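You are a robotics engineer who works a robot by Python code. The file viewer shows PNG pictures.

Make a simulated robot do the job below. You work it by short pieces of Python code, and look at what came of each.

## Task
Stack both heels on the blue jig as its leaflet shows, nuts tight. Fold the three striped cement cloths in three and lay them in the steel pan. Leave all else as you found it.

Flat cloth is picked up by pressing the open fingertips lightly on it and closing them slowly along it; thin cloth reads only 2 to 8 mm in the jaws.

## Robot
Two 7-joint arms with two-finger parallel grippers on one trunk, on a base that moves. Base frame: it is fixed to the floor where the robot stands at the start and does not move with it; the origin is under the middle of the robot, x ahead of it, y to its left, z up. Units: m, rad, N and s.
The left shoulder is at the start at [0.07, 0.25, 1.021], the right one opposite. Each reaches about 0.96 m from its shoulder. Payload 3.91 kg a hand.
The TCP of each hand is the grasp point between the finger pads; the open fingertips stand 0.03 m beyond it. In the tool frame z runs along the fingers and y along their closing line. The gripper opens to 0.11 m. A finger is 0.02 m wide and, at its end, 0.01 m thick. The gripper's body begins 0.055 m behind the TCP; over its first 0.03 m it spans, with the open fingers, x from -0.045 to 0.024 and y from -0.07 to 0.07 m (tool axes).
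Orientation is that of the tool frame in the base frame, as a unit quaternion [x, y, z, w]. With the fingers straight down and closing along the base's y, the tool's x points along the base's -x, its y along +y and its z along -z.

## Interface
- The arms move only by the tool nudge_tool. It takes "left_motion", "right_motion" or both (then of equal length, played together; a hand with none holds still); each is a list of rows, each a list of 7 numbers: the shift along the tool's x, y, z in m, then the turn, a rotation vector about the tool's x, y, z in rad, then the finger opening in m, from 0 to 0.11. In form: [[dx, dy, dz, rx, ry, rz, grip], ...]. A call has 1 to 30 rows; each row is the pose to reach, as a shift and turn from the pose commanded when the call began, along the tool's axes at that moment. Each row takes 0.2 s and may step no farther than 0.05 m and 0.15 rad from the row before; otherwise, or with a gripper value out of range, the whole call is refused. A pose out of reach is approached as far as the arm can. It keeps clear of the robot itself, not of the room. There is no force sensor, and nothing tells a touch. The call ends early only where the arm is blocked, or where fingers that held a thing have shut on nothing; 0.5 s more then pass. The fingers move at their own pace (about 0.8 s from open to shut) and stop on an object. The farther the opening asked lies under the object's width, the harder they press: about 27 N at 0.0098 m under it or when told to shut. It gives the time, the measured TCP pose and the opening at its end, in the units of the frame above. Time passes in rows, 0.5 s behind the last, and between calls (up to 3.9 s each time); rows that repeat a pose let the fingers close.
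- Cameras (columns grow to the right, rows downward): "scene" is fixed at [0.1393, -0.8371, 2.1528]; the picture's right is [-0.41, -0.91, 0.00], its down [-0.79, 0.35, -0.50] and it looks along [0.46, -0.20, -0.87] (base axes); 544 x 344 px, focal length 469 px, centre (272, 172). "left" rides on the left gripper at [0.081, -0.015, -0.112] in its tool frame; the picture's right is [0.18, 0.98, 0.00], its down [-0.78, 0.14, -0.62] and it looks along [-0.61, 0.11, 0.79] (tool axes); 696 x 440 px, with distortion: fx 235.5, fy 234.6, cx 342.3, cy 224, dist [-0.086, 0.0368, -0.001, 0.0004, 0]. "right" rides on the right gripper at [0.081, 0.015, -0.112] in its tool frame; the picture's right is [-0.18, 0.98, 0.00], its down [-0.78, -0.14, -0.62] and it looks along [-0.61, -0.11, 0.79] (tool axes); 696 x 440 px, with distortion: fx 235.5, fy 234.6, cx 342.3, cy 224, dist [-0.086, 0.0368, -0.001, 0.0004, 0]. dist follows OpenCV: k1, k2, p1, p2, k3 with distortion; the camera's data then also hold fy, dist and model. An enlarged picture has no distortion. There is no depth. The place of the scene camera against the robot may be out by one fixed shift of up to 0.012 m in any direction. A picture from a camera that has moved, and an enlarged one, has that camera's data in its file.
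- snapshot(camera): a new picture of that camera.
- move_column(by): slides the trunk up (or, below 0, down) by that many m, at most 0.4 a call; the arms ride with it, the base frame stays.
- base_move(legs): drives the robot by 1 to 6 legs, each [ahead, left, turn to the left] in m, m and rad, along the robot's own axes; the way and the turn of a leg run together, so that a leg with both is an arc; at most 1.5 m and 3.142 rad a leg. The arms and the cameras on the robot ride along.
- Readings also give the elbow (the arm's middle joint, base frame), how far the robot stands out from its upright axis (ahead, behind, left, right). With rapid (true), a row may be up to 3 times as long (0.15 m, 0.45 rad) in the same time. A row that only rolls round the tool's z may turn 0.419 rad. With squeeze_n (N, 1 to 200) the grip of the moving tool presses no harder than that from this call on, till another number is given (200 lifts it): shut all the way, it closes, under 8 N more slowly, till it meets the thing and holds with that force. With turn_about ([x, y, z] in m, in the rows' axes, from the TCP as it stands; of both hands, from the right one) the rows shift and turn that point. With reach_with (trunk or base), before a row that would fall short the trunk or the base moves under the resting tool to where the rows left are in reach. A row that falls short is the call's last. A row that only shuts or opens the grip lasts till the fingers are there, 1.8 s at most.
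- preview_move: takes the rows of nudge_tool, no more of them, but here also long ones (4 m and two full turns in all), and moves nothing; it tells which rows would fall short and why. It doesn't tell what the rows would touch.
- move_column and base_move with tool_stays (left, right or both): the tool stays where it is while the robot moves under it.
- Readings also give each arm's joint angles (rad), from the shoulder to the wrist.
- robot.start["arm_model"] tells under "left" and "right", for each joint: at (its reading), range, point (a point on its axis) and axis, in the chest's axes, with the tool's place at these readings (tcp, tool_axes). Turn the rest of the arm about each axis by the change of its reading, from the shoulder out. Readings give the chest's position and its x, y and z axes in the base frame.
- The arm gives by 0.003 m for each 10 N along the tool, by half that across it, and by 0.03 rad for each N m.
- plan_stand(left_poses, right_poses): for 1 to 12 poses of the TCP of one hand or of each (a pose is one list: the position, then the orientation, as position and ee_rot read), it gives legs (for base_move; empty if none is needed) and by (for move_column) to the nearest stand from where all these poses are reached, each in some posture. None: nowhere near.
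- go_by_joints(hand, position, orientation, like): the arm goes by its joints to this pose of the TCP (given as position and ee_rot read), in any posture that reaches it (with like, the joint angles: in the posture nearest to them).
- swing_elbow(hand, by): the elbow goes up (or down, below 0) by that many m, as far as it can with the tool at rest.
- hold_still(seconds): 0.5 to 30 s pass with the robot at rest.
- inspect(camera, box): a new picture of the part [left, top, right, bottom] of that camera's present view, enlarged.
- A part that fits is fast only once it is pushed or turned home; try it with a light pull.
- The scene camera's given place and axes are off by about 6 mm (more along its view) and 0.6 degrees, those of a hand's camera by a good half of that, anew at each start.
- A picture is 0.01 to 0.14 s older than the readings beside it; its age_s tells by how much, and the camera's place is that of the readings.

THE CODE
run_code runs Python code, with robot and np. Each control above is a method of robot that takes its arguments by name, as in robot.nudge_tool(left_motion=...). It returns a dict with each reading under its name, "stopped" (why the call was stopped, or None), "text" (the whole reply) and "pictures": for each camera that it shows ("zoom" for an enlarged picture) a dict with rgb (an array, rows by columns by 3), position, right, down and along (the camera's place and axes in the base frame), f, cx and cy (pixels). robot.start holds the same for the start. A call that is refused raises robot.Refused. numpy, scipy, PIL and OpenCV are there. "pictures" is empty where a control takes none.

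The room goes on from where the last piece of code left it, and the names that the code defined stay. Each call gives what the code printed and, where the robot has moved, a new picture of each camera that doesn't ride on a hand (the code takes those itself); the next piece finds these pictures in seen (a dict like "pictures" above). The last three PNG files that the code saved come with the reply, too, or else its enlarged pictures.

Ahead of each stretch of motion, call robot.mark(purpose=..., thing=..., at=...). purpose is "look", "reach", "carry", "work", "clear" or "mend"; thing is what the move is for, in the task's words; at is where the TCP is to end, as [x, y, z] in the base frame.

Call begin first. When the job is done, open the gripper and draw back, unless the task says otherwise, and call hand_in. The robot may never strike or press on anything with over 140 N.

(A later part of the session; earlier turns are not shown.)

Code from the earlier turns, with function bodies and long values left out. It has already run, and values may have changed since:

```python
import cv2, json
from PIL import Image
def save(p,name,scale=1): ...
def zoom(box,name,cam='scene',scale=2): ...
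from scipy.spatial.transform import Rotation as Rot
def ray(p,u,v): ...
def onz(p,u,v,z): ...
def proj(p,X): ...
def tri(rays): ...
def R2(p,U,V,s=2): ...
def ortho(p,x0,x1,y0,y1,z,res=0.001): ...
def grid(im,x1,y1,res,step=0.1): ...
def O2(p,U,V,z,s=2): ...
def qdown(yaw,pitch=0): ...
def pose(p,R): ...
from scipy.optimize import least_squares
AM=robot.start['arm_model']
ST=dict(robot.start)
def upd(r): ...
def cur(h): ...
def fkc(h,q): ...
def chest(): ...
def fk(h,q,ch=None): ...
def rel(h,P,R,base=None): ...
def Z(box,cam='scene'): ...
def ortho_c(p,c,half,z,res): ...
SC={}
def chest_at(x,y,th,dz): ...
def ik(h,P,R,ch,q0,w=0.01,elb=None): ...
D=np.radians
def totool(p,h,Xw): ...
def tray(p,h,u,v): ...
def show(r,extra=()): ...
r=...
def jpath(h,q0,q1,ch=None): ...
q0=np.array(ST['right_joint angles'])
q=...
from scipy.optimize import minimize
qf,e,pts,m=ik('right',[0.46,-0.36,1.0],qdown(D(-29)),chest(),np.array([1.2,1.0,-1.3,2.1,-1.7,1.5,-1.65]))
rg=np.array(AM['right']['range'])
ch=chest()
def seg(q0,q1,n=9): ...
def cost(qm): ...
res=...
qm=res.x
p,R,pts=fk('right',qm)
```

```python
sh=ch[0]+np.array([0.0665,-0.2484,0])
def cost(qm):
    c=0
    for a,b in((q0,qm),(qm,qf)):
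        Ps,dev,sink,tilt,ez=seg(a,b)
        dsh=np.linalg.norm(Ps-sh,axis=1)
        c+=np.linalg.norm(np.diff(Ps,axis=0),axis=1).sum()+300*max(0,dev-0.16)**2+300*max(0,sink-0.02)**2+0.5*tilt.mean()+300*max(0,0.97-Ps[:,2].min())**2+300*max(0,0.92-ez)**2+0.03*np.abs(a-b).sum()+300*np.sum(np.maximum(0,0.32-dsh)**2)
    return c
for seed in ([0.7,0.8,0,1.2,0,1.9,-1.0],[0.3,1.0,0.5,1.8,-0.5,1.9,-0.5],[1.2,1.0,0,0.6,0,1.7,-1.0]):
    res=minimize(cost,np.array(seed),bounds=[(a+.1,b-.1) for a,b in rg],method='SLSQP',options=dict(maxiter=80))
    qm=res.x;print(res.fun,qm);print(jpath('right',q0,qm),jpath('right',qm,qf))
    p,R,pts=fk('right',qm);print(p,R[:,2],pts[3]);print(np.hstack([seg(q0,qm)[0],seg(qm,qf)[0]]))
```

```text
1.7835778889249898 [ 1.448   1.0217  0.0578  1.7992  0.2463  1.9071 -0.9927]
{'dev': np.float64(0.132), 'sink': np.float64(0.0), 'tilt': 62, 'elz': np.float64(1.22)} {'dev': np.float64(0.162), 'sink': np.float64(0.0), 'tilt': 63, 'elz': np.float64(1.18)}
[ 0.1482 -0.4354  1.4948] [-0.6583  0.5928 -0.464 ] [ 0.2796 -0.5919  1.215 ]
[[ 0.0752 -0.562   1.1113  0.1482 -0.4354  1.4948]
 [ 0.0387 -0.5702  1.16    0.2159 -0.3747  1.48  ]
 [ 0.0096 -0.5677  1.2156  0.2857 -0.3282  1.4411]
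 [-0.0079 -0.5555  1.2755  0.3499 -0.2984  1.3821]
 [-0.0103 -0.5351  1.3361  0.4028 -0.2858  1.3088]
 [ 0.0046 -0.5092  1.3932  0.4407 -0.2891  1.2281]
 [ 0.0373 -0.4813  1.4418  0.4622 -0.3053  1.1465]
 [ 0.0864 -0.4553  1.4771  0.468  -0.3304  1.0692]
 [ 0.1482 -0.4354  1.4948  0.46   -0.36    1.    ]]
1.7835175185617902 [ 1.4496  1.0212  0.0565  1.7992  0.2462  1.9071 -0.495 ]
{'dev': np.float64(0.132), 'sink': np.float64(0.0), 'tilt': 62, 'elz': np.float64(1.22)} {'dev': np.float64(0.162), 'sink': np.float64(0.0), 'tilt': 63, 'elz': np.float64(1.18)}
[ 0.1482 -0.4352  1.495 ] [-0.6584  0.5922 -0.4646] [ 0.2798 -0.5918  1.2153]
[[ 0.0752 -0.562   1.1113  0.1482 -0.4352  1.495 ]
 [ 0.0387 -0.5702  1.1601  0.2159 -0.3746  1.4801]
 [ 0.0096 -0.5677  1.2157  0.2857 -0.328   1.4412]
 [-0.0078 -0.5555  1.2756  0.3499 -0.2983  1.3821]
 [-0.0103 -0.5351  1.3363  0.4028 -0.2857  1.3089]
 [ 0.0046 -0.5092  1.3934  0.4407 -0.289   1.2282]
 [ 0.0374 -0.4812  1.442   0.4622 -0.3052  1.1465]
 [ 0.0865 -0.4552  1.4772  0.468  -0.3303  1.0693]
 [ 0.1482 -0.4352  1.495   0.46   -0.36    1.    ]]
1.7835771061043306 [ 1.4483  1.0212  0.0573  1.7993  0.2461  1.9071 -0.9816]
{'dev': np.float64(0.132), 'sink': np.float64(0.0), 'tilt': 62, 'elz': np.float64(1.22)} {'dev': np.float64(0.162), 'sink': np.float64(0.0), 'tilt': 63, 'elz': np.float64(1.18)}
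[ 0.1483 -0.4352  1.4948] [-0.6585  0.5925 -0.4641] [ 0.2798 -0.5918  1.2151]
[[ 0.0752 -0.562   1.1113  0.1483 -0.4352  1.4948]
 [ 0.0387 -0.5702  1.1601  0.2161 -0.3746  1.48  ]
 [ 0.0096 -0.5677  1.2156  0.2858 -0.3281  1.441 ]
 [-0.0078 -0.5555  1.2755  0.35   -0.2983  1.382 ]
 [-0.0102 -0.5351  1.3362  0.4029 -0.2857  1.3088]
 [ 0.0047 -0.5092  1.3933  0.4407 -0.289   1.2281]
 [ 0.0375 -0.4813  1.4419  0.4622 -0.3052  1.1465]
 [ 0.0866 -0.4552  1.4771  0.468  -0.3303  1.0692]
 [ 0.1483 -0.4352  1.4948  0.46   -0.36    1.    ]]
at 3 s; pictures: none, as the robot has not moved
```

```python
def cost(qm):
    c=0
    for a,b in((q0,qm),(qm,qf)):
        Ps,dev,sink,tilt,ez=seg(a,b)
        dsh=np.linalg.norm(Ps-sh,axis=1)
        c+=np.linalg.norm(np.diff(Ps,axis=0),axis=1).sum()+300*max(0,dev-0.17)**2+300*max(0,sink-0.02)**2+1.5*tilt.mean()+300*max(0,0.95-Ps[:,2].min())**2+300*max(0,0.92-ez)**2+0.03*np.abs(a-b).sum()+300*np.sum(np.maximum(0,0.30-dsh)**2)+30*max(0,Ps[-1 if b is qm else 0,2]-1.12)**2
    return c
for seed in ([0.7,0.8,0,1.2,0,1.9,-1.0],[0.2,0.6,0.5,1.8,-0.5,1.9,-0.5],[1.2,1.0,0,0.6,0,1.7,-1.0]):
    res=minimize(cost,np.array(seed),bounds=[(a+.08,b-.08) for a,b in rg],method='SLSQP',options=dict(maxiter=80))
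    qm=res.x;print(res.fun,qm);print(jpath('right',q0,qm),jpath('right',qm,qf))
    p,R,pts=fk('right',qm);print(p,R[:,2],pts[3]);print(np.hstack([seg(q0,qm)[0],seg(qm,qf)[0]]))
```

```text
3.1034387423116105 [-1.0719  0.874   1.6276  1.4961 -0.9666  1.9271 -0.9566]
{'dev': np.float64(0.181), 'sink': np.float64(0.0), 'tilt': 113, 'elz': np.float64(0.92)} {'dev': np.float64(0.078), 'sink': np.float64(0.0), 'tilt': 53, 'elz': np.float64(1.02)}
[ 0.1661 -0.7284  1.1271] [ 0.5126  0.5966 -0.6174] [-0.1417 -0.5697  1.1062]
[[ 0.0752 -0.562   1.1113  0.1661 -0.7284  1.1271]
 [ 0.0238 -0.5439  1.1259  0.2584 -0.6742  1.0553]
 [-0.0078 -0.5326  1.1753  0.3444 -0.6006  1.0182]
 [-0.0003 -0.5328  1.2376  0.4107 -0.5215  1.0061]
 [ 0.0462 -0.5475  1.2836  0.4529 -0.4498  1.0066]
 [ 0.1123 -0.5771  1.2911  0.4736 -0.3952  1.0093]
 [ 0.1689 -0.6196  1.2554  0.4786 -0.3628  1.0094]
 [ 0.1903 -0.6717  1.1915  0.4731 -0.3525  1.0059]
 [ 0.1661 -0.7284  1.1271  0.46   -0.36    1.    ]]
3.103269230098709 [-1.0719  0.8741  1.6275  1.4959 -0.9664  1.9271 -0.4806]
{'dev': np.float64(0.181), 'sink': np.float64(0.0), 'tilt': 113, 'elz': np.float64(0.92)} {'dev': np.float64(0.078), 'sink': np.float64(0.0), 'tilt': 53, 'elz': np.float64(1.02)}
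[ 0.1661 -0.7284  1.1271] [ 0.5126  0.5968 -0.6173] [-0.1416 -0.5697  1.1062]
[[ 0.0752 -0.562   1.1113  0.1661 -0.7284  1.1271]
 [ 0.0238 -0.5439  1.1259  0.2584 -0.6742  1.0553]
 [-0.0078 -0.5326  1.1753  0.3443 -0.6006  1.0182]
 [-0.0003 -0.5329  1.2376  0.4107 -0.5215  1.0061]
 [ 0.0462 -0.5475  1.2836  0.4529 -0.4498  1.0065]
 [ 0.1123 -0.5771  1.2911  0.4736 -0.3952  1.0093]
 [ 0.1689 -0.6197  1.2554  0.4786 -0.3628  1.0094]
 [ 0.1903 -0.6717  1.1916  0.4731 -0.3525  1.0059]
 [ 0.1661 -0.7284  1.1271  0.46   -0.36    1.    ]]
3.103440277376344 [-1.0719  0.8741  1.6278  1.4958 -0.9671  1.9271 -0.9613]
{'dev': np.float64(0.181), 'sink': np.float64(0.0), 'tilt': 113, 'elz': np.float64(0.92)} {'dev': np.float64(0.078), 'sink': np.float64(0.0), 'tilt': 53, 'elz': np.float64(1.02)}
[ 0.1661 -0.7285  1.1271] [ 0.5128  0.5963 -0.6177] [-0.1416 -0.5697  1.1062]
[[ 0.0752 -0.562   1.1113  0.1661 -0.7285  1.1271]
 [ 0.0238 -0.5439  1.1259  0.2584 -0.6743  1.0553]
 [-0.0078 -0.5326  1.1753  0.3444 -0.6007  1.0182]
 [-0.0003 -0.5328  1.2376  0.4107 -0.5216  1.0061]
 [ 0.0462 -0.5475  1.2837  0.4529 -0.4499  1.0066]
 [ 0.1124 -0.5771  1.2911  0.4736 -0.3953  1.0094]
 [ 0.1689 -0.6197  1.2554  0.4786 -0.3628  1.0094]
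 [ 0.1903 -0.6718  1.1915  0.4731 -0.3526  1.0059]
 [ 0.1661 -0.7285  1.1271  0.46   -0.36    1.    ]]
at 3 s; pictures: none, as the robot has not moved
```

```python
for Pm in ([0.55,-0.7,1.03],[0.62,-0.7,1.03],[0.7,-0.6,1.03],[0.75,-0.5,1.03]):
    q=q0.copy();P0,R0=cur('right')
    for t in np.linspace(0,1,8)[1:]:
        q,e,pts,m=ik('right',P0+(np.array(Pm)-P0)*t,qdown(D(-15*t)),ch,q)
    print(Pm,q.round(2),round(e,3),pts[3].round(2),robot.preview_move(right_motion=[rel('right',Pm,qdown(D(-15)))+[0.11]])['text'][:150])
    for Pf in ([0.46,-0.36,1.0],[0.55,-0.36,1.0],[0.62,-0.40,1.0]):
      for seed in ([1.2,1.0,-1.3,2.1,-1.7,1.5,-1.65],[0.7,0.8,-0.5,2.1,-1.2,1.8,-1.65]):
        qq,e,pts,m=ik('right',Pf,qdown(D(-29)),ch,np.array(seed));print('   ',Pf,qq.round(2),jpath('right',q,qq))
```

```text
[0.55, -0.7, 1.03] [1.59 0.18 1.59 1.21 1.55 1.55 2.02] 0.0 [ 0.46 -0.34  1.23] every row is in reach
    [0.46, -0.36, 1.0] [ 1.24  1.27 -1.28  2.14 -1.67  1.6  -1.78] {'dev': np.float64(0.621), 'sink': np.float64(0.0), 'tilt': 92, 'elz': np.float64(1.18)}
    [0.46, -0.36, 1.0] [ 0.69  1.12 -0.61  2.14 -1.8   1.86 -1.82] {'dev': np.float64(0.528), 'sink': np.float64(0.0), 'tilt': 98, 'elz': np.float64(1.08)}
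    [0.55, -0.36, 1.0] [ 1.28  1.09 -1.29  1.86 -1.69  1.63 -1.89] {'dev': np.float64(0.634), 'sink': np.float64(0.0), 'tilt': 97, 'elz': np.float64(1.17)}
    [0.55, -0.36, 1.0] [ 0.88  0.96 -0.74  1.86 -1.88  1.89 -1.94] {'dev': np.float64(0.542), 'sink': np.float64(0.0), 'tilt': 102, 'elz': np.float64(1.08)}
    [0.62, -0.4, 1.0] [ 1.32  1.01 -1.3   1.58 -1.7   1.63 -2.08] {'dev': np.float64(0.642), 'sink': np.float64(0.0), 'tilt': 105, 'elz': np.float64(1.17)}
    [0.62, -0.4, 1.0] [ 1.    0.9  -0.81  1.58 -1.92  1.86 -2.14] {'dev': np.float64(0.557), 'sink': np.float64(0.0), 'tilt': 108, 'elz': np.float64(1.09)}
[0.62, -0.7, 1.03] [1.58 0.25 1.59 0.91 1.55 1.56 2.24] 0.0 [ 0.45 -0.37  1.22] every row is in reach
    [0.46, -0.36, 1.0] [ 1.24  1.27 -1.28  2.14 -1.67  1.6  -1.78] {'dev': np.float64(0.635), 'sink': np.float64(0.0), 'tilt': 101, 'elz': np.float64(1.18)}
    [0.46, -0.36, 1.0] [ 0.69  1.12 -0.61  2.14 -1.8   1.86 -1.82] {'dev': np.float64(0.54), 'sink': np.float64(0.0), 'tilt': 106, 'elz': np.float64(1.08)}
    [0.55, -0.36, 1.0] [ 1.28  1.09 -1.29  1.86 -1.69  1.63 -1.89] {'dev': np.float64(0.642), 'sink': np.float64(0.0), 'tilt': 106, 'elz': np.float64(1.17)}
    [0.55, -0.36, 1.0] [ 0.88  0.96 -0.74  1.86 -1.88  1.89 -1.94] {'dev': np.float64(0.549), 'sink': np.float64(0.0), 'tilt': 110, 'elz': np.float64(1.08)}
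    [0.62, -0.4, 1.0] [ 1.32  1.01 -1.3   1.58 -1.7   1.63 -2.08] {'dev': np.float64(0.638), 'sink': np.float64(0.0), 'tilt': 113, 'elz': np.float64(1.17)}
    [0.62, -0.4, 1.0] [ 1.    0.9  -0.81  1.58 -1.92  1.86 -2.14] {'dev': np.float64(0.554), 'sink': np.float64(0.0), 'tilt': 116, 'elz': np.float64(1.09)}
[0.7, -0.6, 1.03] [1.57 0.11 1.57 0.84 1.57 1.57 2.46] 0.0 [ 0.47 -0.31  1.22] every row is in reach
    [0.46, -0.36, 1.0] [ 1.24  1.27 -1.28  2.14 -1.67  1.6  -1.78] {'dev': np.float64(0.629), 'sink': np.float64(0.0), 'tilt': 103, 'elz': np.float64(1.18)}
    [0.46, -0.36, 1.0] [ 0.69  1.12 -0.61  2.14 -1.8   1.86 -1.82] {'dev': np.float64(0.535), 'sink': np.float64(0.0), 'tilt': 109, 'elz': np.float64(1.08)}
    [0.55, -0.36, 1.0] [ 1.28  1.09 -1.29  1.86 -1.69  1.63 -1.89] {'dev': np.float64(0.641), 'sink': np.float64(0.0), 'tilt': 108, 'elz': np.float64(1.17)}
    [0.55, -0.36, 1.0] [ 0.88  0.96 -0.74  1.86 -1.88  1.89 -1.94] {'dev': np.float64(0.549), 'sink': np.float64(0.0), 'tilt': 112, 'elz': np.float64(1.08)}
    [0.62, -0.4, 1.0] [ 1.32  1.01 -1.3   1.58 -1.7   1.63 -2.08] {'dev': np.float64(0.638), 'sink': np.float64(0.0), 'tilt': 115, 'elz': np.float64(1.17)}
    [0.62, -0.4, 1.0] [ 1.    0.9  -0.81  1.58 -1.92  1.86 -2.14] {'dev': np.float64(0.553), 'sink': np.float64(0.0), 'tilt': 118, 'elz': np.float64(1.09)}
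[0.75, -0.5, 1.03] [ 1.56 -0.04  1.56  0.81  1.58  1.58  2.63] 0.0 [ 0.47 -0.26  1.22] every row is in reach
    [0.46, -0.36, 1.0] [ 1.24  1.27 -1.28  2.14 -1.67  1.6  -1.78] {'dev': np.float64(0.616), 'sink': np.float64(0.0), 'tilt': 104, 'elz': np.float64(1.18)}
    [0.46, -0.36, 1.0] [ 0.69  1.12 -0.61  2.14 -1.8   1.86 -1.82] {'dev': np.float64(0.521), 'sink': np.float64(0.0), 'tilt': 110, 'elz': np.float64(1.07)}
    [0.55, -0.36, 1.0] [ 1.28  1.09 -1.29  1.86 -1.69  1.63 -1.89] {'dev': np.float64(0.631), 'sink': np.float64(0.0), 'tilt': 109, 'elz': np.float64(1.17)}
    [0.55, -0.36, 1.0] [ 0.88  0.96 -0.74  1.86 -1.88  1.89 -1.94] {'dev': np.float64(0.54), 'sink': np.float64(0.0), 'tilt': 114, 'elz': np.float64(1.08)}
    [0.62, -0.4, 1.0] [ 1.32  1.01 -1.3   1.58 -1.7   1.63 -2.08] {'dev': np.float64(0.633), 'sink': np.float64(0.0), 'tilt': 116, 'elz': np.float64(1.17)}
    [0.62, -0.4, 1.0] [ 1.    0.9  -0.81  1.58 -1.92  1.86 -2.14] {'dev': np.float64(0.55), 'sink': np.float64(0.0), 'tilt': 120, 'elz': np.float64(1.09)}
at 3 s; pictures: scene
```

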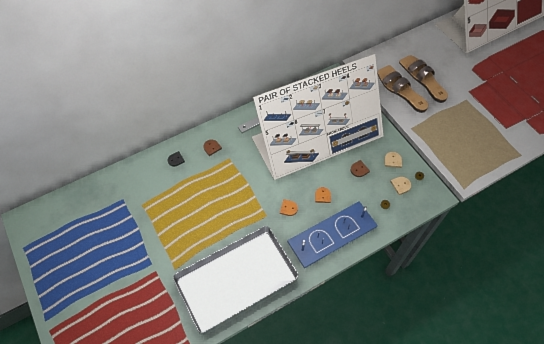

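```python
qm=np.array([1.448,1.0217,0.0578,1.7992,0.2463,1.88,-0.7])
qf,e,pts,m=ik('right',[0.45,-0.34,1.0],qdown(D(-29)),chest(),np.array([1.4,1.1,-1.45,2.1,-1.65,1.5,-1.7]))
print(qf,jpath('right',q0,qm),jpath('right',qm,qf))
p,R,pts=fk('right',qm)
def gbj(h,P,R,q):
    r=upd(robot.go_by_joints(hand=h,position=list(map(float,P)),orientation=list(map(float,R.as_quat())),like=list(map(float,q))));show(r);return r
try:
    gbj('right',p,Rot.from_matrix(R),qm)
    gbj('right',[0.45,-0.34,1.0],qdown(D(-29)),qf)
except robot.Refused as ex: print('refused',ex)
```

```text
[ 1.3967  1.2553 -1.4641  2.1857 -1.649   1.5534 -1.7073] {'dev': np.float64(0.133), 'sink': np.float64(0.0), 'tilt': 64, 'elz': np.float64(1.22)} {'dev': np.float64(0.167), 'sink': np.float64(0.0), 'tilt': 64, 'elz': np.float64(1.2)}
t 6.5 stopped None
left [ 0.4925 -0.0834  1.171 ] ypr [-0.1 -0.1  0.5] w 0.11 q [ 1.7   0.11 -1.34  1.65 -1.43  1.81 -1.58] elb [0.47 0.28 1.28]
right [ 0.1466 -0.4335  1.4995] ypr [15.3 48.  49.2] w 0.11 q [ 2.07 -0.04  0.95  1.81 -0.35  1.94  0.67] elb [ 0.42 -0.25  1.42]
base [0.0003, -0.0023, 0.003] chest [0.0044, -0.0014, 1.2208]
t 11.5 stopped None
left [ 0.4926 -0.0835  1.171 ] ypr [-0.1 -0.1  0.5] w 0.11 q [ 1.7   0.12 -1.34  1.65 -1.43  1.81 -1.58] elb [0.47 0.28 1.28]
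right [ 0.4495 -0.3393  1.    ] ypr [-29.2   0.    0. ] w 0.11 q [ 1.36  1.25 -1.41  2.2  -1.66  1.57 -1.7 ] elb [ 0.21 -0.62  1.19]
base [0.0003, -0.0023, 0.003] chest [0.0044, -0.002, 1.2199]
at 12 s; pictures: scene
```

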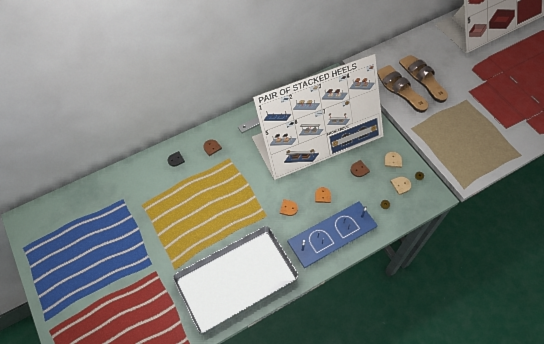

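```python
def snap(c):
    p=robot.snapshot(camera=c)['pictures'][c]
    if c!='scene': p['tool']=cur(c)
    return p
def up(im): return np.ascontiguousarray(im[::-1,::-1])
A1=snap('right');A2=snap('left')
Image.fromarray(np.hstack([up(A2['rgb']),up(A1['rgb'])])).save('a.png')
robot.mark(purpose='reach',thing='beige heel lift',at=[0.72,-1.56,1.0])
r=upd(robot.base_move(legs=[[0.03,-0.6,0.0],[0.24,-0.62,0.0]]));show(r);print(r['text'])
B1=snap('right');B2=snap('left')
Image.fromarray(np.hstack([up(B2['rgb']),up(B1['rgb'])])).save('b.png')
```

```text
t 18.3 stopped None
left [ 0.7486 -1.2945  1.1716] ypr [-0.5 -0.2  0.3] w 0.11 q [ 1.7   0.12 -1.34  1.65 -1.43  1.81 -1.58] elb [ 0.72 -0.94  1.28]
right [ 0.7047 -1.5512  1.0013] ypr [-29.5  -0.1   0. ] w 0.11 q [ 1.36  1.25 -1.41  2.2  -1.66  1.57 -1.7 ] elb [ 0.46 -1.84  1.19]
base [0.2551, -1.2107, -0.003] chest [0.2614, -1.2111, 1.2199]
time_s: 18.3
left_position: [0.7486, -1.2945, 1.1716]
left_ee_rot: [0.004, 1.0, 0.003, 0.002]
left_width: 0.11
left_joint angles: [1.7, 0.117, -1.342, 1.653, -1.426, 1.808, -1.578]
left_elbow: [0.725, -0.9351, 1.2759]
right_position: [0.7047, -1.5512, 1.0013]
right_ee_rot: [0.255, 0.967, 0.0, 0.001]
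right_width: 0.11
right_joint angles: [1.356, 1.255, -1.408, 2.199, -1.655, 1.574, -1.695]
right_elbow: [0.464, -1.836, 1.1931]
trunk travel left (down, up): [-0.655, 0.285]
robot x, y, heading: [0.2551, -1.2107, -0.003]
stands out: [0.55, 0.29, 0.34, 0.7]
chest position: [0.2614, -1.2111, 1.2199]
chest axes: [[1.0, -0.006, -0.0031], [0.006, 1.0, 0.0006], [0.0031, -0.0007, 1.0]]
at 18 s; pictures: scene, a.png, b.png
```

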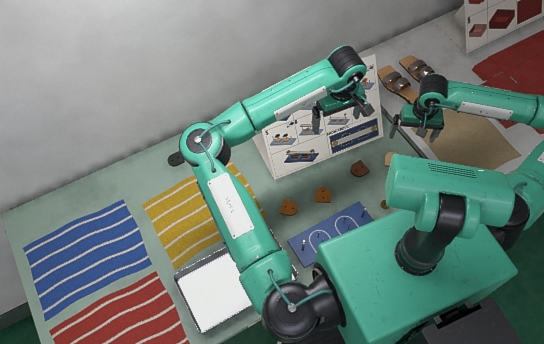

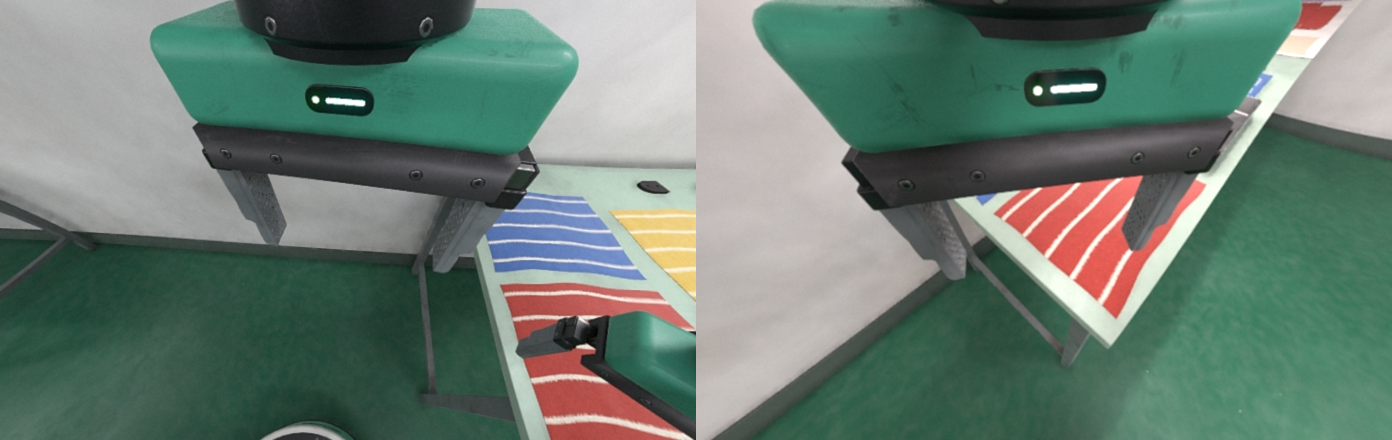

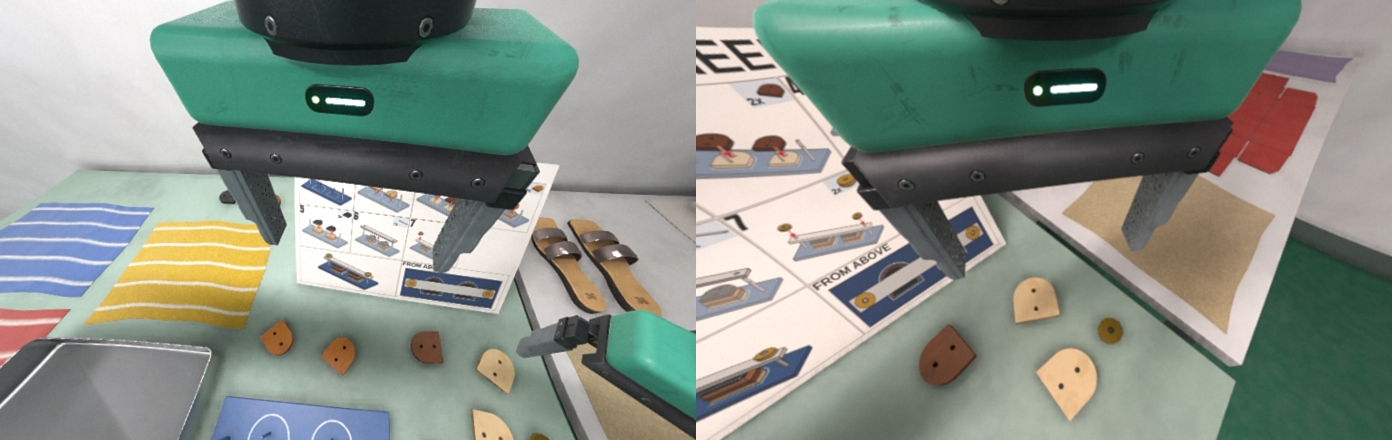

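```python
from scipy.ndimage import map_coordinates
def zoom_at(cam,X,halfm,p=None):
    p=p or snap(cam)
    X=np.array(X,float);pts=X+halfm*np.array([[1,1,0],[1,-1,0],[-1,1,0],[-1,-1,0]])
    uv=proj(p,pts);lo=uv.min(0);hi=uv.max(0);H,W=p['rgb'].shape[:2]
    c=(lo+hi)/2;hw=max((hi-lo)[0]/2,W/12);hh=max((hi-lo)[1]/2,H/12)
    box=[max(0,c[0]-hw),max(0,c[1]-hh),min(W,c[0]+hw),min(H,c[1]+hh)]
    z=Z(box,cam)
    if cam!='scene': z['tool']=cur(cam)
    return z
def patch(p,c,half,z,res,yaw=0):
    n=int(round(2*half/res));a=(half-(np.arange(n))*res)
    Yl,Xl=np.meshgrid(a,a);cs,sn=np.cos(yaw),np.sin(yaw)
    X=c[0]+cs*Xl-sn*Yl;Y=c[1]+sn*Xl+cs*Yl
    uv=proj(p,np.stack([X.ravel(),Y.ravel(),np.full(X.size,z)],1)).astype(np.float32)
    im=cv2.remap(p['rgb'],uv[:,0].reshape(n,n),uv[:,1].reshape(n,n),cv2.INTER_CUBIC)
    def w(r,cc):
        xl=half-r*res;yl=half-cc*res;return np.array([c[0]+cs*xl-sn*yl,c[1]+sn*xl+cs*yl,z])
    return im,w
def circ_fit(g,r0,c0,rad):
    th=np.linspace(0,2*np.pi,72,endpoint=False)
    def sc(x):
        o=map_coordinates(g,[x[0]+(x[2]+1.5)*np.cos(th),x[1]+(x[2]+1.5)*np.sin(th)],order=1);i=map_coordinates(g,[x[0]+(x[2]-1.5)*np.cos(th),x[1]+(x[2]-1.5)*np.sin(th)],order=1)
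        return -np.mean(np.sqrt(np.abs(o-i)+1e-4)*np.sign(o-i))
    s=minimize(sc,[r0,c0,rad],method='Nelder-Mead',options=dict(xatol=.02,fatol=1e-5,initial_simplex=np.array([r0,c0,rad])+np.vstack([np.zeros(3),2*np.eye(3)])))
    return s.x
def find_holes(p,c,z,yaw,half=0.04,res=0.0002,search=0.016,dyaw=12):
    im,w=patch(p,c,half,z,res,yaw)
    g=np.log(cv2.GaussianBlur(im.astype(np.float32).sum(2),(0,0),1.2)+15)
    rr=0.003/res;k=int(rr*1.7)+1;yy,xx=np.mgrid[-k:k+1,-k:k+1];d=np.hypot(xx,yy)
    K=((d>rr*1.1)&(d<rr*1.6)).astype(np.float32);K/=K.sum();K2=(d<rr*.9).astype(np.float32);K2/=K2.sum()
    mo=cv2.filter2D(g,-1,K);so=np.sqrt(np.maximum(cv2.filter2D(g*g,-1,K)-mo*mo,0))
    s=mo-cv2.filter2D(g,-1,K2)-1.0*so
    n=len(g);m=int(search/res);best=(-9,)
    for a in D(np.arange(-dyaw,dyaw+.1,2)):
      for L in (0.0115,0.012,0.0125):
        dr,dc=int(round(L*np.cos(a)/res)),int(round(L*np.sin(a)/res));r0=n//2-m;r1=n//2+m
        t=np.minimum(s[r0+dr:r1+dr,r0+dc:r1+dc],s[r0-dr:r1-dr,r0-dc:r1-dc])
        i,j=np.unravel_index(t.argmax(),t.shape)
        if t[i,j]>best[0]: best=(t[i,j],r0+i,r0+j,dr,dc)
    _,i,j,dr,dc=best
    f=circ_fit(g,i+dr,j+dc,rr);b=circ_fit(g,i-dr,j-dc,rr)
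    vis=im.copy()
    if vis.mean()<90 or g[i,j]<np.log(220): vis=(255*(vis/255.)**0.55).astype(np.uint8)
    for x in(f,b): cv2.circle(vis,(int(x[1]*8),int(x[0]*8)),int(x[2]*8),(0,255,0),1,cv2.LINE_AA,3)
    F,B=w(*f[:2]),w(*b[:2]);dd=B-F
    return dict(F=F,B=B,c=(F+B)/2,yaw=np.arctan2(dd[1],dd[0]),L=np.linalg.norm(dd),rad=(f[2]*res,b[2]*res),vis=vis,o=np.array(p['position']))
def rr_(o,X): d=X-o;return o,d/np.linalg.norm(d)
PY=dict(be1=-29.5,be2=-90.6,br2=98.4,br1=12.8,or1=-129,or2=-26.3,bk1=96.7)
tiles=[];M={}
for n in('be1','be2','br2','or1','or2'):
    for cam,p in(('right',B1),('left',B2)):
        if cam=='right' and n[:2]=='or': continue
        if cam=='left' and n=='be2': continue
        c=np.r_[SC[n].mean(0),0.805];z=zoom_at(cam,c,0.04,p);hh=find_holes(z,c,0.805,D(PY[n]));M[n,cam]=hh
        print(n,cam,hh['c'],'d',hh['c']-c,np.degrees(hh['yaw']).round(1),round(hh['L'],5),np.round(hh['rad'],5));tiles.append(hh['vis'])
for n in('be1','br2'):
    print(n,tri([rr_(M[n,c]['o'],M[n,c]['c']) for c in('left','right')]))
tiles.append(tiles[-1]*0)
Image.fromarray(np.vstack([np.hstack(tiles[:4]),np.hstack(tiles[4:8])])).save('a.png')
```

```text
be1 right [ 0.7313 -1.5487  0.805 ] d [ 0.0033 -0.0002  0.    ] -29.6 0.02394 [0.0028 0.0029]
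be1 left [ 0.7429 -1.5493  0.805 ] d [ 0.0149 -0.0008  0.    ] -30.5 0.02393 [0.0029 0.0029]
be2 right [ 0.6371 -1.524   0.805 ] d [ 0.0021 -0.0011  0.    ] -90.3 0.02405 [0.0028 0.0029]
br2 right [ 0.7453 -1.426   0.805 ] d [0.0015 0.0002 0.    ] 99.3 0.02388 [0.0028 0.0028]
br2 left [ 0.7589 -1.4273  0.805 ] d [ 0.0152 -0.0011  0.    ] 98.3 0.02387 [0.0029 0.003 ]
or1 left [ 0.7255 -1.152   0.805 ] d [ 0.016  -0.0005  0.    ] -129.3 0.02398 [0.0028 0.0028]
or2 left [ 0.7218 -1.2722  0.805 ] d [ 0.0152 -0.0009  0.    ] -28.0 0.02359 [0.0028 0.0023]
be1 (array([ 0.74  , -1.5528,  0.7927]), [np.float64(0.005207754111939854), np.float64(0.00520775411194)])
br2 (array([ 0.7535, -1.4262,  0.8   ]), [np.float64(0.006503710960817152), np.float64(0.006503710960817176)])
at 18 s; pictures: a.png
```

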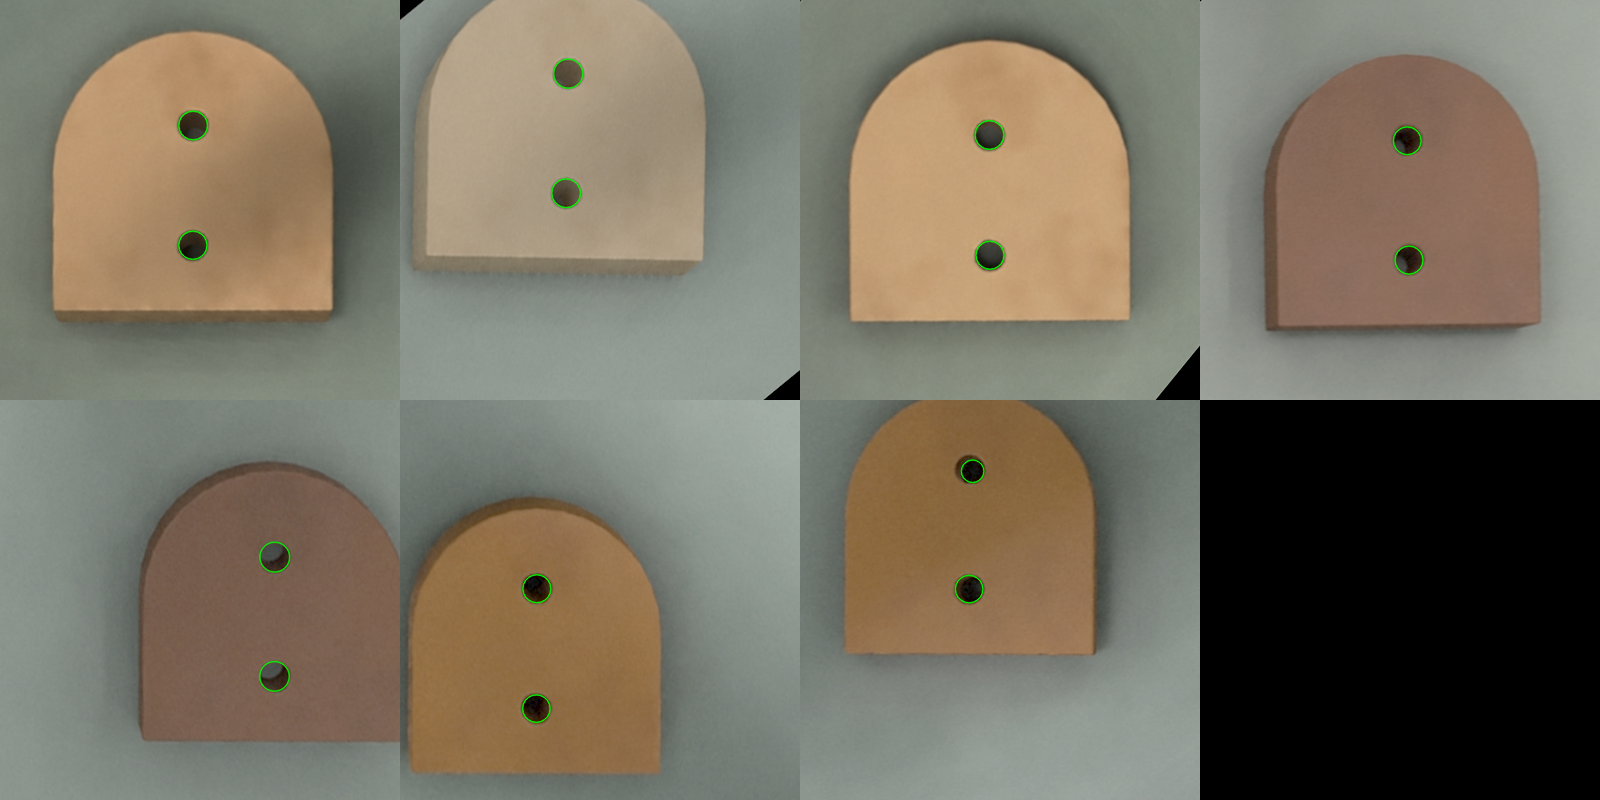

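```python
NOM={}
def totoolcam(p):
    P,R=p['tool'];Ri=R.inv()
    return Ri.apply(np.array(p['position'])-P),Ri.apply(np.array([p['right'],p['down'],p['along']]))
for h,p in(('left',B2),('right',B1),('left',A2),('right',A1)): print(h,*totoolcam(p))
def toolpts(h,X): P,R=cur(h);return P+R.apply(X)
FZ={}
tiles=[]
for h,p in(('left',B2),('right',B1)):
    row=[]
    for sgn in(-1,1):
        w=ST[h+'_width']/2*sgn
        X=toolpts(h,[[0.01,w,0.03],[-0.01,w,0.03],[-0.01,w,-0.02],[0.01,w,-0.02]])
        uv=proj(p,X);c=uv[:2].mean(0)+[0,12];z=Z([c[0]-58,c[1]-37,c[0]+58,c[1]+37],h);z['tool']=cur(h);FZ[h,sgn]=z
        im=(255*(z['rgb']/255.)**0.7).astype(np.uint8);uv=proj(z,X)
        cv2.polylines(im,[np.round(uv*8).astype(np.int32)],True,(255,0,0),1,cv2.LINE_AA,3);row.append(im[:440,:696])
    tiles.append(np.hstack(row))
Image.fromarray(np.vstack(tiles)).save('a.png')
```

```text
left [ 0.0804 -0.015  -0.1118] [[ 0.1784  0.9839 -0.0029]
 [-0.7769  0.139  -0.6141]
 [-0.604   0.1118  0.7892]]
right [ 0.0814  0.0143 -0.1123] [[-0.1775  0.9842 -0.0001]
 [-0.7765 -0.1402 -0.6145]
 [-0.6047 -0.109   0.789 ]]
left [ 0.0809 -0.0149 -0.1117] [[ 0.1779  0.984  -0.0022]
 [-0.7762  0.1389 -0.6151]
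 [-0.6049  0.1112  0.7885]]
right [ 0.0813  0.0139 -0.1125] [[-0.1785  0.9839 -0.0014]
 [-0.776  -0.1416 -0.6146]
 [-0.6049 -0.1086  0.7889]]
at 18 s; pictures: a.png
```

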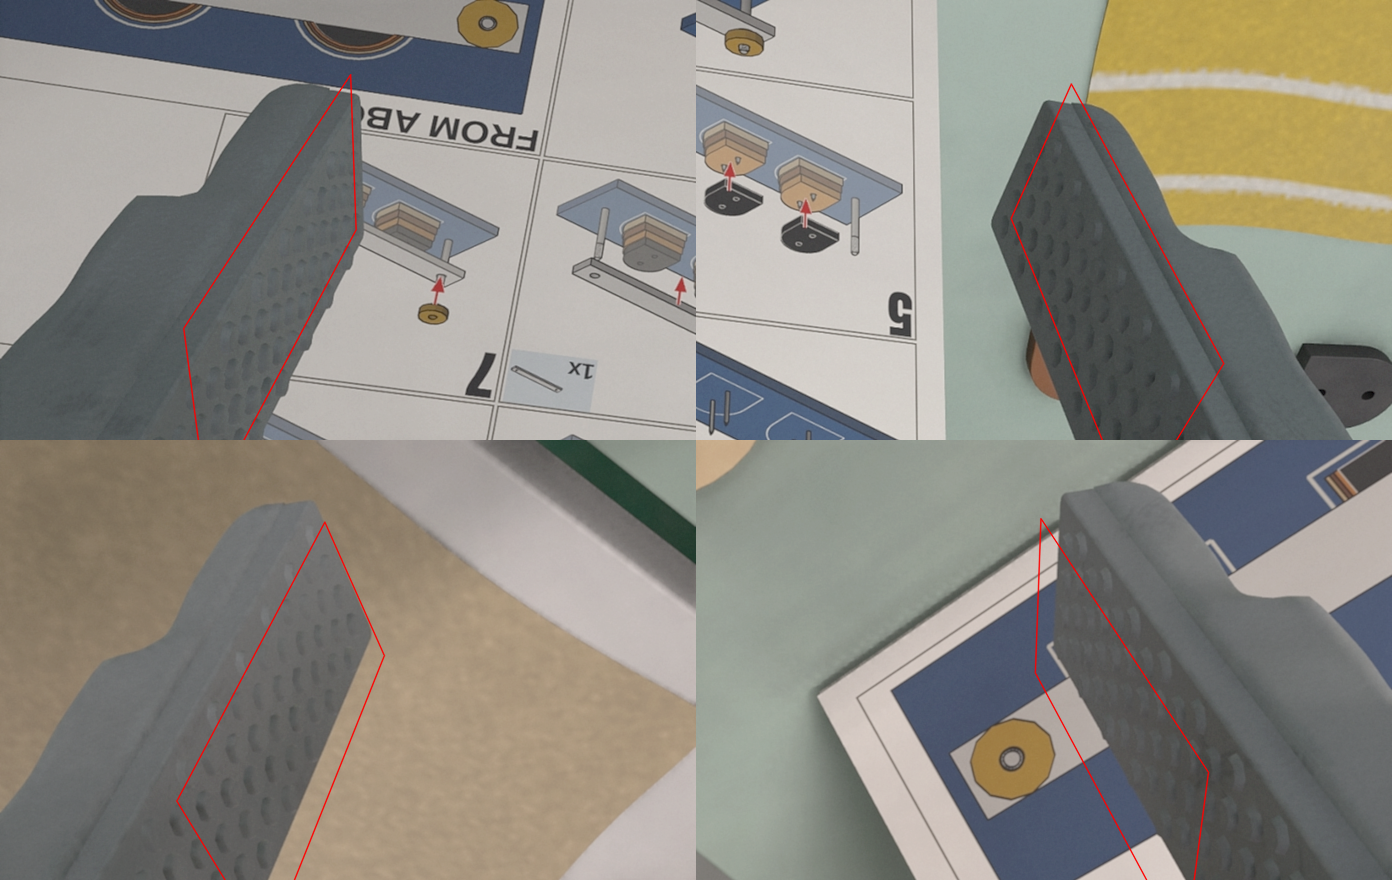

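```python
obs={('left',-1):[(359,96),(363,240)],('left',1):[(349,100),(295,225)],('right',-1):[(313,61),(372,193)],('right',1):[(365,52),(359,205)]}
CAL={}
for h in('left','right'):
    o0,A0=totoolcam(FZ[h,1])
    def f(x):
        r=[]
        for sgn in(-1,1):
            z=FZ[h,sgn];q=dict(z);A=Rot.from_rotvec(x[3:]).apply(A0);q.update(position=o0+x[:3],right=A[0],down=A[1],along=A[2])
            r+=list((proj(q,[[0.0097,0.055*sgn,0.0297],[-0.0097,0.055*sgn,0.0297]])-obs[h,sgn]).ravel()/3)
        return np.r_[r,x[:3]/0.003,x[3:]/0.004]
    s=least_squares(f,np.zeros(6));CAL[h]=s.x.copy();print(h,s.x[:3],np.degrees(s.x[3:]),s.fun[:8]*3)
def fix(p,h):
    q=dict(p);P,R=p['tool'];x=CAL[h];dR=R*Rot.from_rotvec(x[3:])*R.inv()
    q['position']=np.array(p['position'])+R.apply(x[:3])
    for k in('right','down','along'): q[k]=dR.apply(np.array(p[k]))
    return q
_snap=snap;_zoom_at=zoom_at
def snap(c):
    p=_snap(c);return p if c=='scene' else fix(p,c)
def zoom_at(cam,X,halfm,p=None):
    z=_zoom_at(cam,X,halfm,p);return z if cam=='scene' else fix(z,cam)
B1=snap('right');B2=snap('left')
for n in('be1','be2','br2','or1','or2'):
    for cam,p in(('right',B1),('left',B2)):
        if cam=='right' and n[:2]=='or': continue
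        if cam=='left' and n=='be2': continue
        c=np.r_[SC[n].mean(0),0.805];z=zoom_at(cam,c+[0.008*(cam=='left'),0,0],0.04,p);hh=find_holes(z,c,0.805,D(PY[n]));M[n,cam]=hh
        print(n,cam,hh['c'],'d',hh['c']-c,np.degrees(hh['yaw']).round(1),round(hh['L'],5),np.round(hh['rad'],5))
for n in('be1','br2'):
    print(n,tri([rr_(M[n,c]['o'],M[n,c]['c']) for c in('left','right')]))
```

```text
left [ 0.0041  0.0002 -0.0042] [ 0.0094  0.0256 -0.0542] [-0.6472  0.0535 -0.298   0.3383  1.2    -0.5199 -0.0977  0.0503]
right [-0.0045 -0.0012  0.0027] [ 0.0309 -0.0655 -0.039 ] [ 0.0575 -1.2484  1.4419  1.8402 -0.0547 -1.8813 -1.3873  1.8031]
be1 right [ 0.7341 -1.5518  0.805 ] d [ 0.0062 -0.0033  0.    ] -29.6 0.02377 [0.0028 0.0029]
be1 left [ 0.7394 -1.5512  0.805 ] d [ 0.0114 -0.0027  0.    ] -30.5 0.02413 [0.0029 0.0029]
be2 right [ 0.6407 -1.5273  0.805 ] d [ 0.0058 -0.0044  0.    ] -90.3 0.02387 [0.0028 0.0029]
br2 right [ 0.7479 -1.4301  0.805 ] d [ 0.0041 -0.0039  0.    ] 99.3 0.02367 [0.0028 0.0028]
br2 left [ 0.7554 -1.4281  0.805 ] d [ 0.0117 -0.0019  0.    ] 98.3 0.02409 [0.003 0.003]
or1 left [ 0.7214 -1.1504  0.805 ] d [0.0119 0.001  0.    ] -129.2 0.0242 [0.0028 0.0028]
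or2 left [ 0.7182 -1.2716  0.805 ] d [ 0.0117 -0.0003  0.    ] -26.4 0.02416 [0.0028 0.0028]
be1 (array([ 0.7385, -1.5539,  0.7974]), [np.float64(0.002202524610412758), np.float64(0.0022025246104127173)])
br2 (array([ 0.7538, -1.4289,  0.7969]), [np.float64(0.0031955261506709867), np.float64(0.0031955261506710067)])
at 18 s; pictures: 089_zoom.png, 090_zoom.png, 091_zoom.png
```

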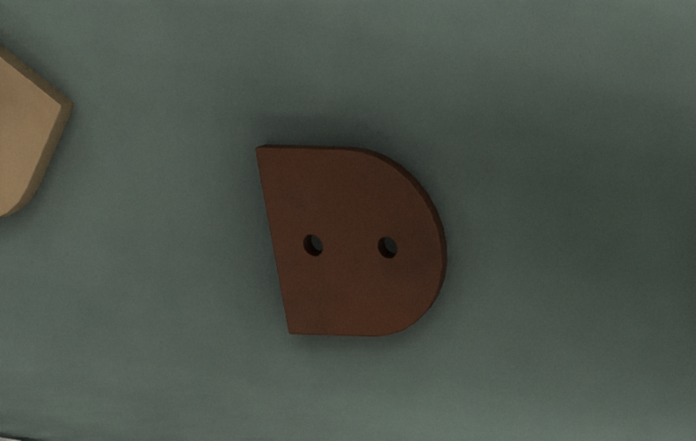

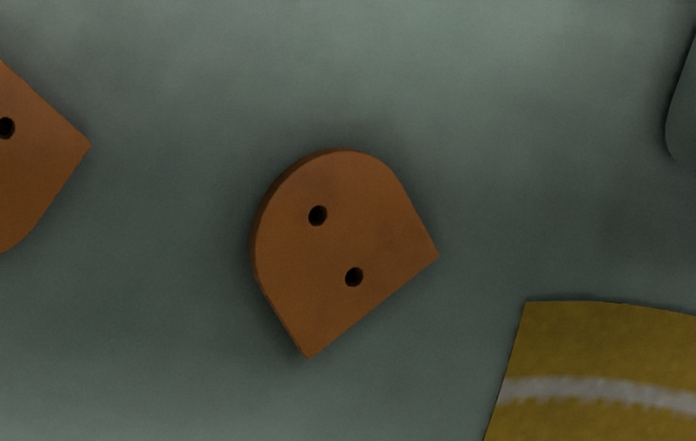

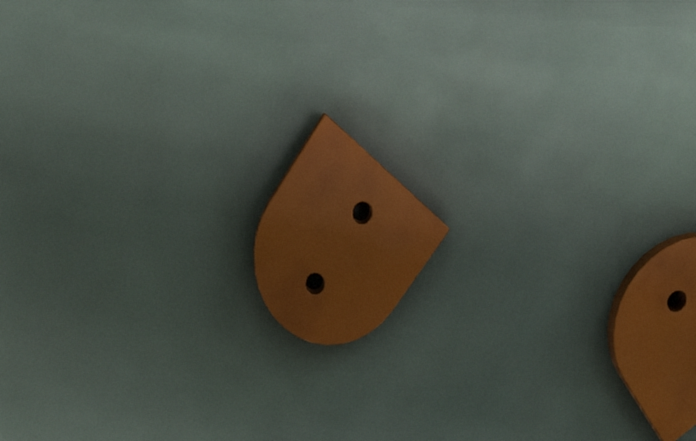

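```python
from scipy.spatial.transform import Slerp
GR={'left':0.11,'right':0.11}
CMD={}
def mkpath(h,wps,start=None,blend=1.6):
    P0,R0=start or cur(h);Ps=[P0];Rs=[R0];Gs=[GR[h]];T=[0]
    for w in wps:
        P=np.array(w[0],float);R=w[1] if w[1] is not None else Rs[-1];g=w[2] if len(w)>2 and w[2] is not None else Gs[-1];v=w[3] if len(w)>3 else 0.046
        T.append(T[-1]+max(np.linalg.norm(P-Ps[-1])/v,(Rs[-1].inv()*R).magnitude()/0.14,1e-3));Ps.append(P);Rs.append(R);Gs.append(g)
    T=np.array(T);Ps=np.array(Ps);Q=np.array([r.as_quat() for r in Rs]);sl=Slerp(T,Rot.from_quat(Q))
    def at(t):
        ts=np.clip(t-blend*np.linspace(0,1,9),0,T[-1])
        return np.array([np.interp(ts,T,Ps[:,k]).mean() for k in range(3)]),sl(ts).mean(),float(np.interp(min(t,T[-1]),T,Gs))
    return at,T[-1]+blend
def run(paths,base=None,preview=False,hold=0,**kw):
    n=int(np.ceil(max(p[1] for p in paths.values())-1e-6));poses={}
    for h,(at,L) in paths.items():
        m=max(1,int(np.ceil(L-1e-6)));poses[h]=[at(L*min(i,m)/m) for i in range(1,n+1+hold)]
    n+=hold;base=dict(base or {})
    for h in paths: base.setdefault(h,cur(h))
    if preview:
        k=int(np.ceil(n/30));return robot.preview_move(**{h+'_motion':[rel(h,P,R,base[h])+[g] for P,R,g in poses[h][::-1][::k][::-1]] for h in paths})['text']
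    nch=int(np.ceil(n/30));edges=np.linspace(0,n,nch+1).round().astype(int)
    for a,b in zip(edges[:-1],edges[1:]):
        r=upd(robot.nudge_tool(**{h+'_motion':[[float(x) for x in rel(h,P,R,base[h])]+[float(np.clip(g,0,0.11))] for P,R,g in poses[h][a:b]] for h in paths},**kw))
        for h in paths: base[h]=poses[h][b-1][:2];GR[h]=poses[h][b-1][2];CMD[h]=base[h]
        if r['stopped'] or 'short' in r['text']: print('!!',r['stopped'],r['text'][:400]);r['bad']=True;return r
    return r
def go(h,wps,fromcmd=False,blend=1.6,**kw):
    st=CMD[h] if fromcmd else cur(h)
    return run({h:mkpath(h,wps,st,blend)},base={h:st},**kw)
def go2(wl,wr,fromcmd=False,blend=1.6,**kw):
    st={h:(CMD[h] if fromcmd else cur(h)) for h in('left','right')}
    return run({'left':mkpath('left',wl,st['left'],blend),'right':mkpath('right',wr,st['right'],blend)},base=st,**kw)
def grip(h,g,n=1,**kw):
    hs=[h] if isinstance(h,str) else h
    r=upd(robot.nudge_tool(**{k+'_motion':[[0,0,0,0,0,0,g]]*n for k in hs},**kw))
    for k in hs: GR[k]=g
    return r
def ax(y): return np.array([np.cos(y),np.sin(y),0])
def mark(p,t,at): robot.mark(purpose=p,thing=t,at=[float(a) for a in at])
hh=M['be1','right'];G=hh['c']-0.008*ax(hh['yaw']);G[2]=0.875
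Rl=Rot.from_euler('x',D(-18))*qdown(D(-5));print(Rl.apply([0,0,1]))
wl=[([0.80,-1.06,1.12],None),([1.0,-1.0,0.99],Rl,0.075)]
wr=[(G,qdown(hh['yaw']),0.076)]
print(go2(wl,wr,preview=True))
mark('reach','beige heel lift',G)
r=go2(wl,wr);show(r)
C1=snap('right');C2=snap('left')
Image.fromarray(np.hstack([up(C2['rgb']),up(C1['rgb'])])).save('b.png')
```

```text
[ 0.     -0.309  -0.9511]
every row is in reach
t 21.9 stopped None
left [ 0.9994 -1.0004  0.9909] ypr [ -4.7  -1.3 -17.8] w 0.0768 q [ 1.39  0.58 -1.36  1.15 -1.49  1.44 -2.68] elb [ 0.67 -0.76  1.16]
right [ 0.7276 -1.5488  0.8741] ypr [-29.4   0.1   0.2] w 0.0776 q [ 1.18  1.16 -1.55  2.05 -1.87  1.34 -1.72] elb [ 0.49 -1.82  1.15]
base [0.2551, -1.2105, -0.003] chest [0.2626, -1.211, 1.2206]
at 22 s; pictures: scene, b.png
```

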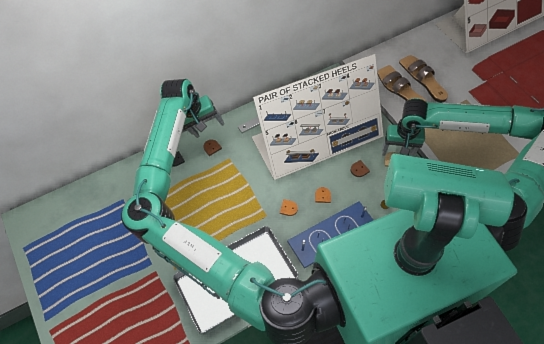

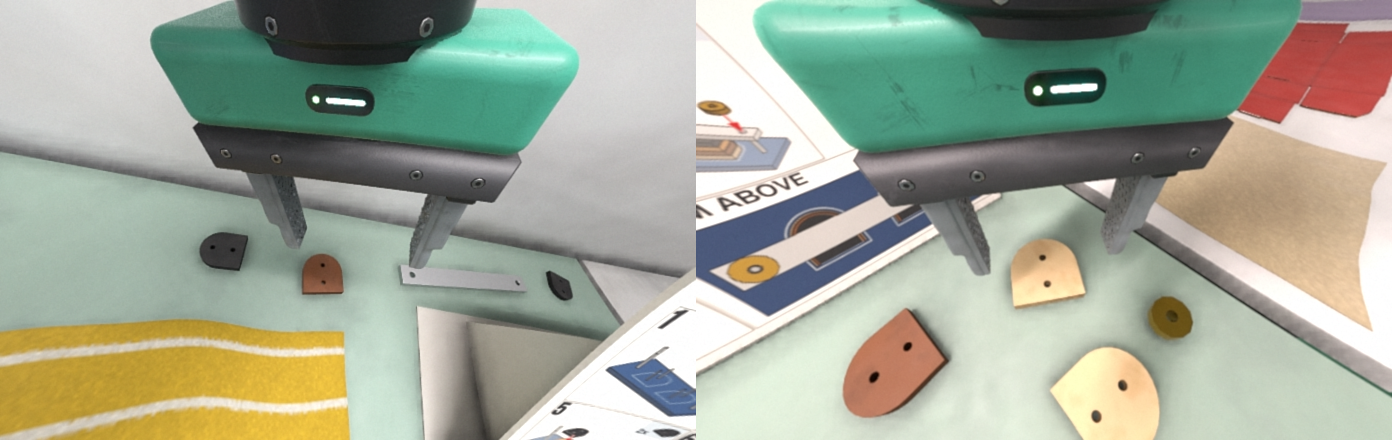

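```python
def meas(cam,c,yaw,z,**kw):
    zz=zoom_at(cam,[c[0],c[1],z],0.04);hh=find_holes(zz,c,z,yaw,**kw);k=0.024/hh['L'];o=hh['o']
    hh['c24']=o+(hh['c']-o)*k;hh['zoom']=zz
    print(cam,'c',hh['c'],'yaw',np.degrees(hh['yaw']).round(2),'L',round(hh['L'],5),'c24',hh['c24'],np.round(hh['rad'],4));return hh
h1=meas('right',M['be1','right']['c'],D(-29.5),0.802)
print(tri([rr_(h1['o'],h1['c']),rr_(M['be1','right']['o'],M['be1','right']['c'])]))
h2=meas('right',M['be2','right']['c'],D(-90),0.802)
print(tri([rr_(h2['o'],h2['c']),rr_(M['be2','right']['o'],M['be2','right']['c'])]))
h3=meas('right',M['br2','right']['c'],D(99),0.802)
print(tri([rr_(h3['o'],h3['c']),rr_(M['br2','right']['o'],M['br2','right']['c'])]))
h4=meas('left',[1.035,-1.007],D(12),0.806)
Image.fromarray(np.hstack([h['vis'] for h in(h1,h2,h3,h4)])).save('a.png')
zb=zoom_at('left',[1.06,-1.36,0.8],0.2)
o=ortho(C2,0.9,1.25,-1.7,-0.8,0.805,0.0007);Image.fromarray(grid(o,1.25,-0.8,0.0007,0.05)).save('b.png')
zb=Z([60,120,330,200],'left');zb['tool']=cur('left');zb=fix(zb,'left');Image.fromarray(cv2.resize(up(zb['rgb']),None,fx=2,fy=2,interpolation=cv2.INTER_CUBIC)).save('c.png')
```

```text
right c [ 0.7344 -1.5502  0.802 ] yaw -29.36 L 0.02414 c24 [ 0.734  -1.5499  0.8031] [0.0029 0.0028]
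(array([ 0.7397, -1.5546,  0.7869]), [np.float64(0.0003012934167404318), np.float64(0.00030129341674053136)])
right c [ 0.6396 -1.5256  0.802 ] yaw -90.17 L 0.02421 c24 [ 0.6399 -1.5254  0.8036] [0.0029 0.0029]
(array([ 0.6403, -1.5264,  0.8037]), [np.float64(0.0010933291581742598), np.float64(0.0010933291581739447)])
right c [ 0.7482 -1.4268  0.802 ] yaw 99.38 L 0.02402 c24 [ 0.7481 -1.4268  0.8022] [0.0028 0.0028]
(array([ 0.7446, -1.4313,  0.812 ]), [np.float64(0.0010012468991999317), np.float64(0.0010012468992005934)])
left c [ 1.0401 -1.0111  0.806 ] yaw 12.07 L 0.0243 c24 [ 1.0385 -1.0106  0.8097] [0.003  0.0029]
at 22 s; pictures: a.png, b.png, c.png
```

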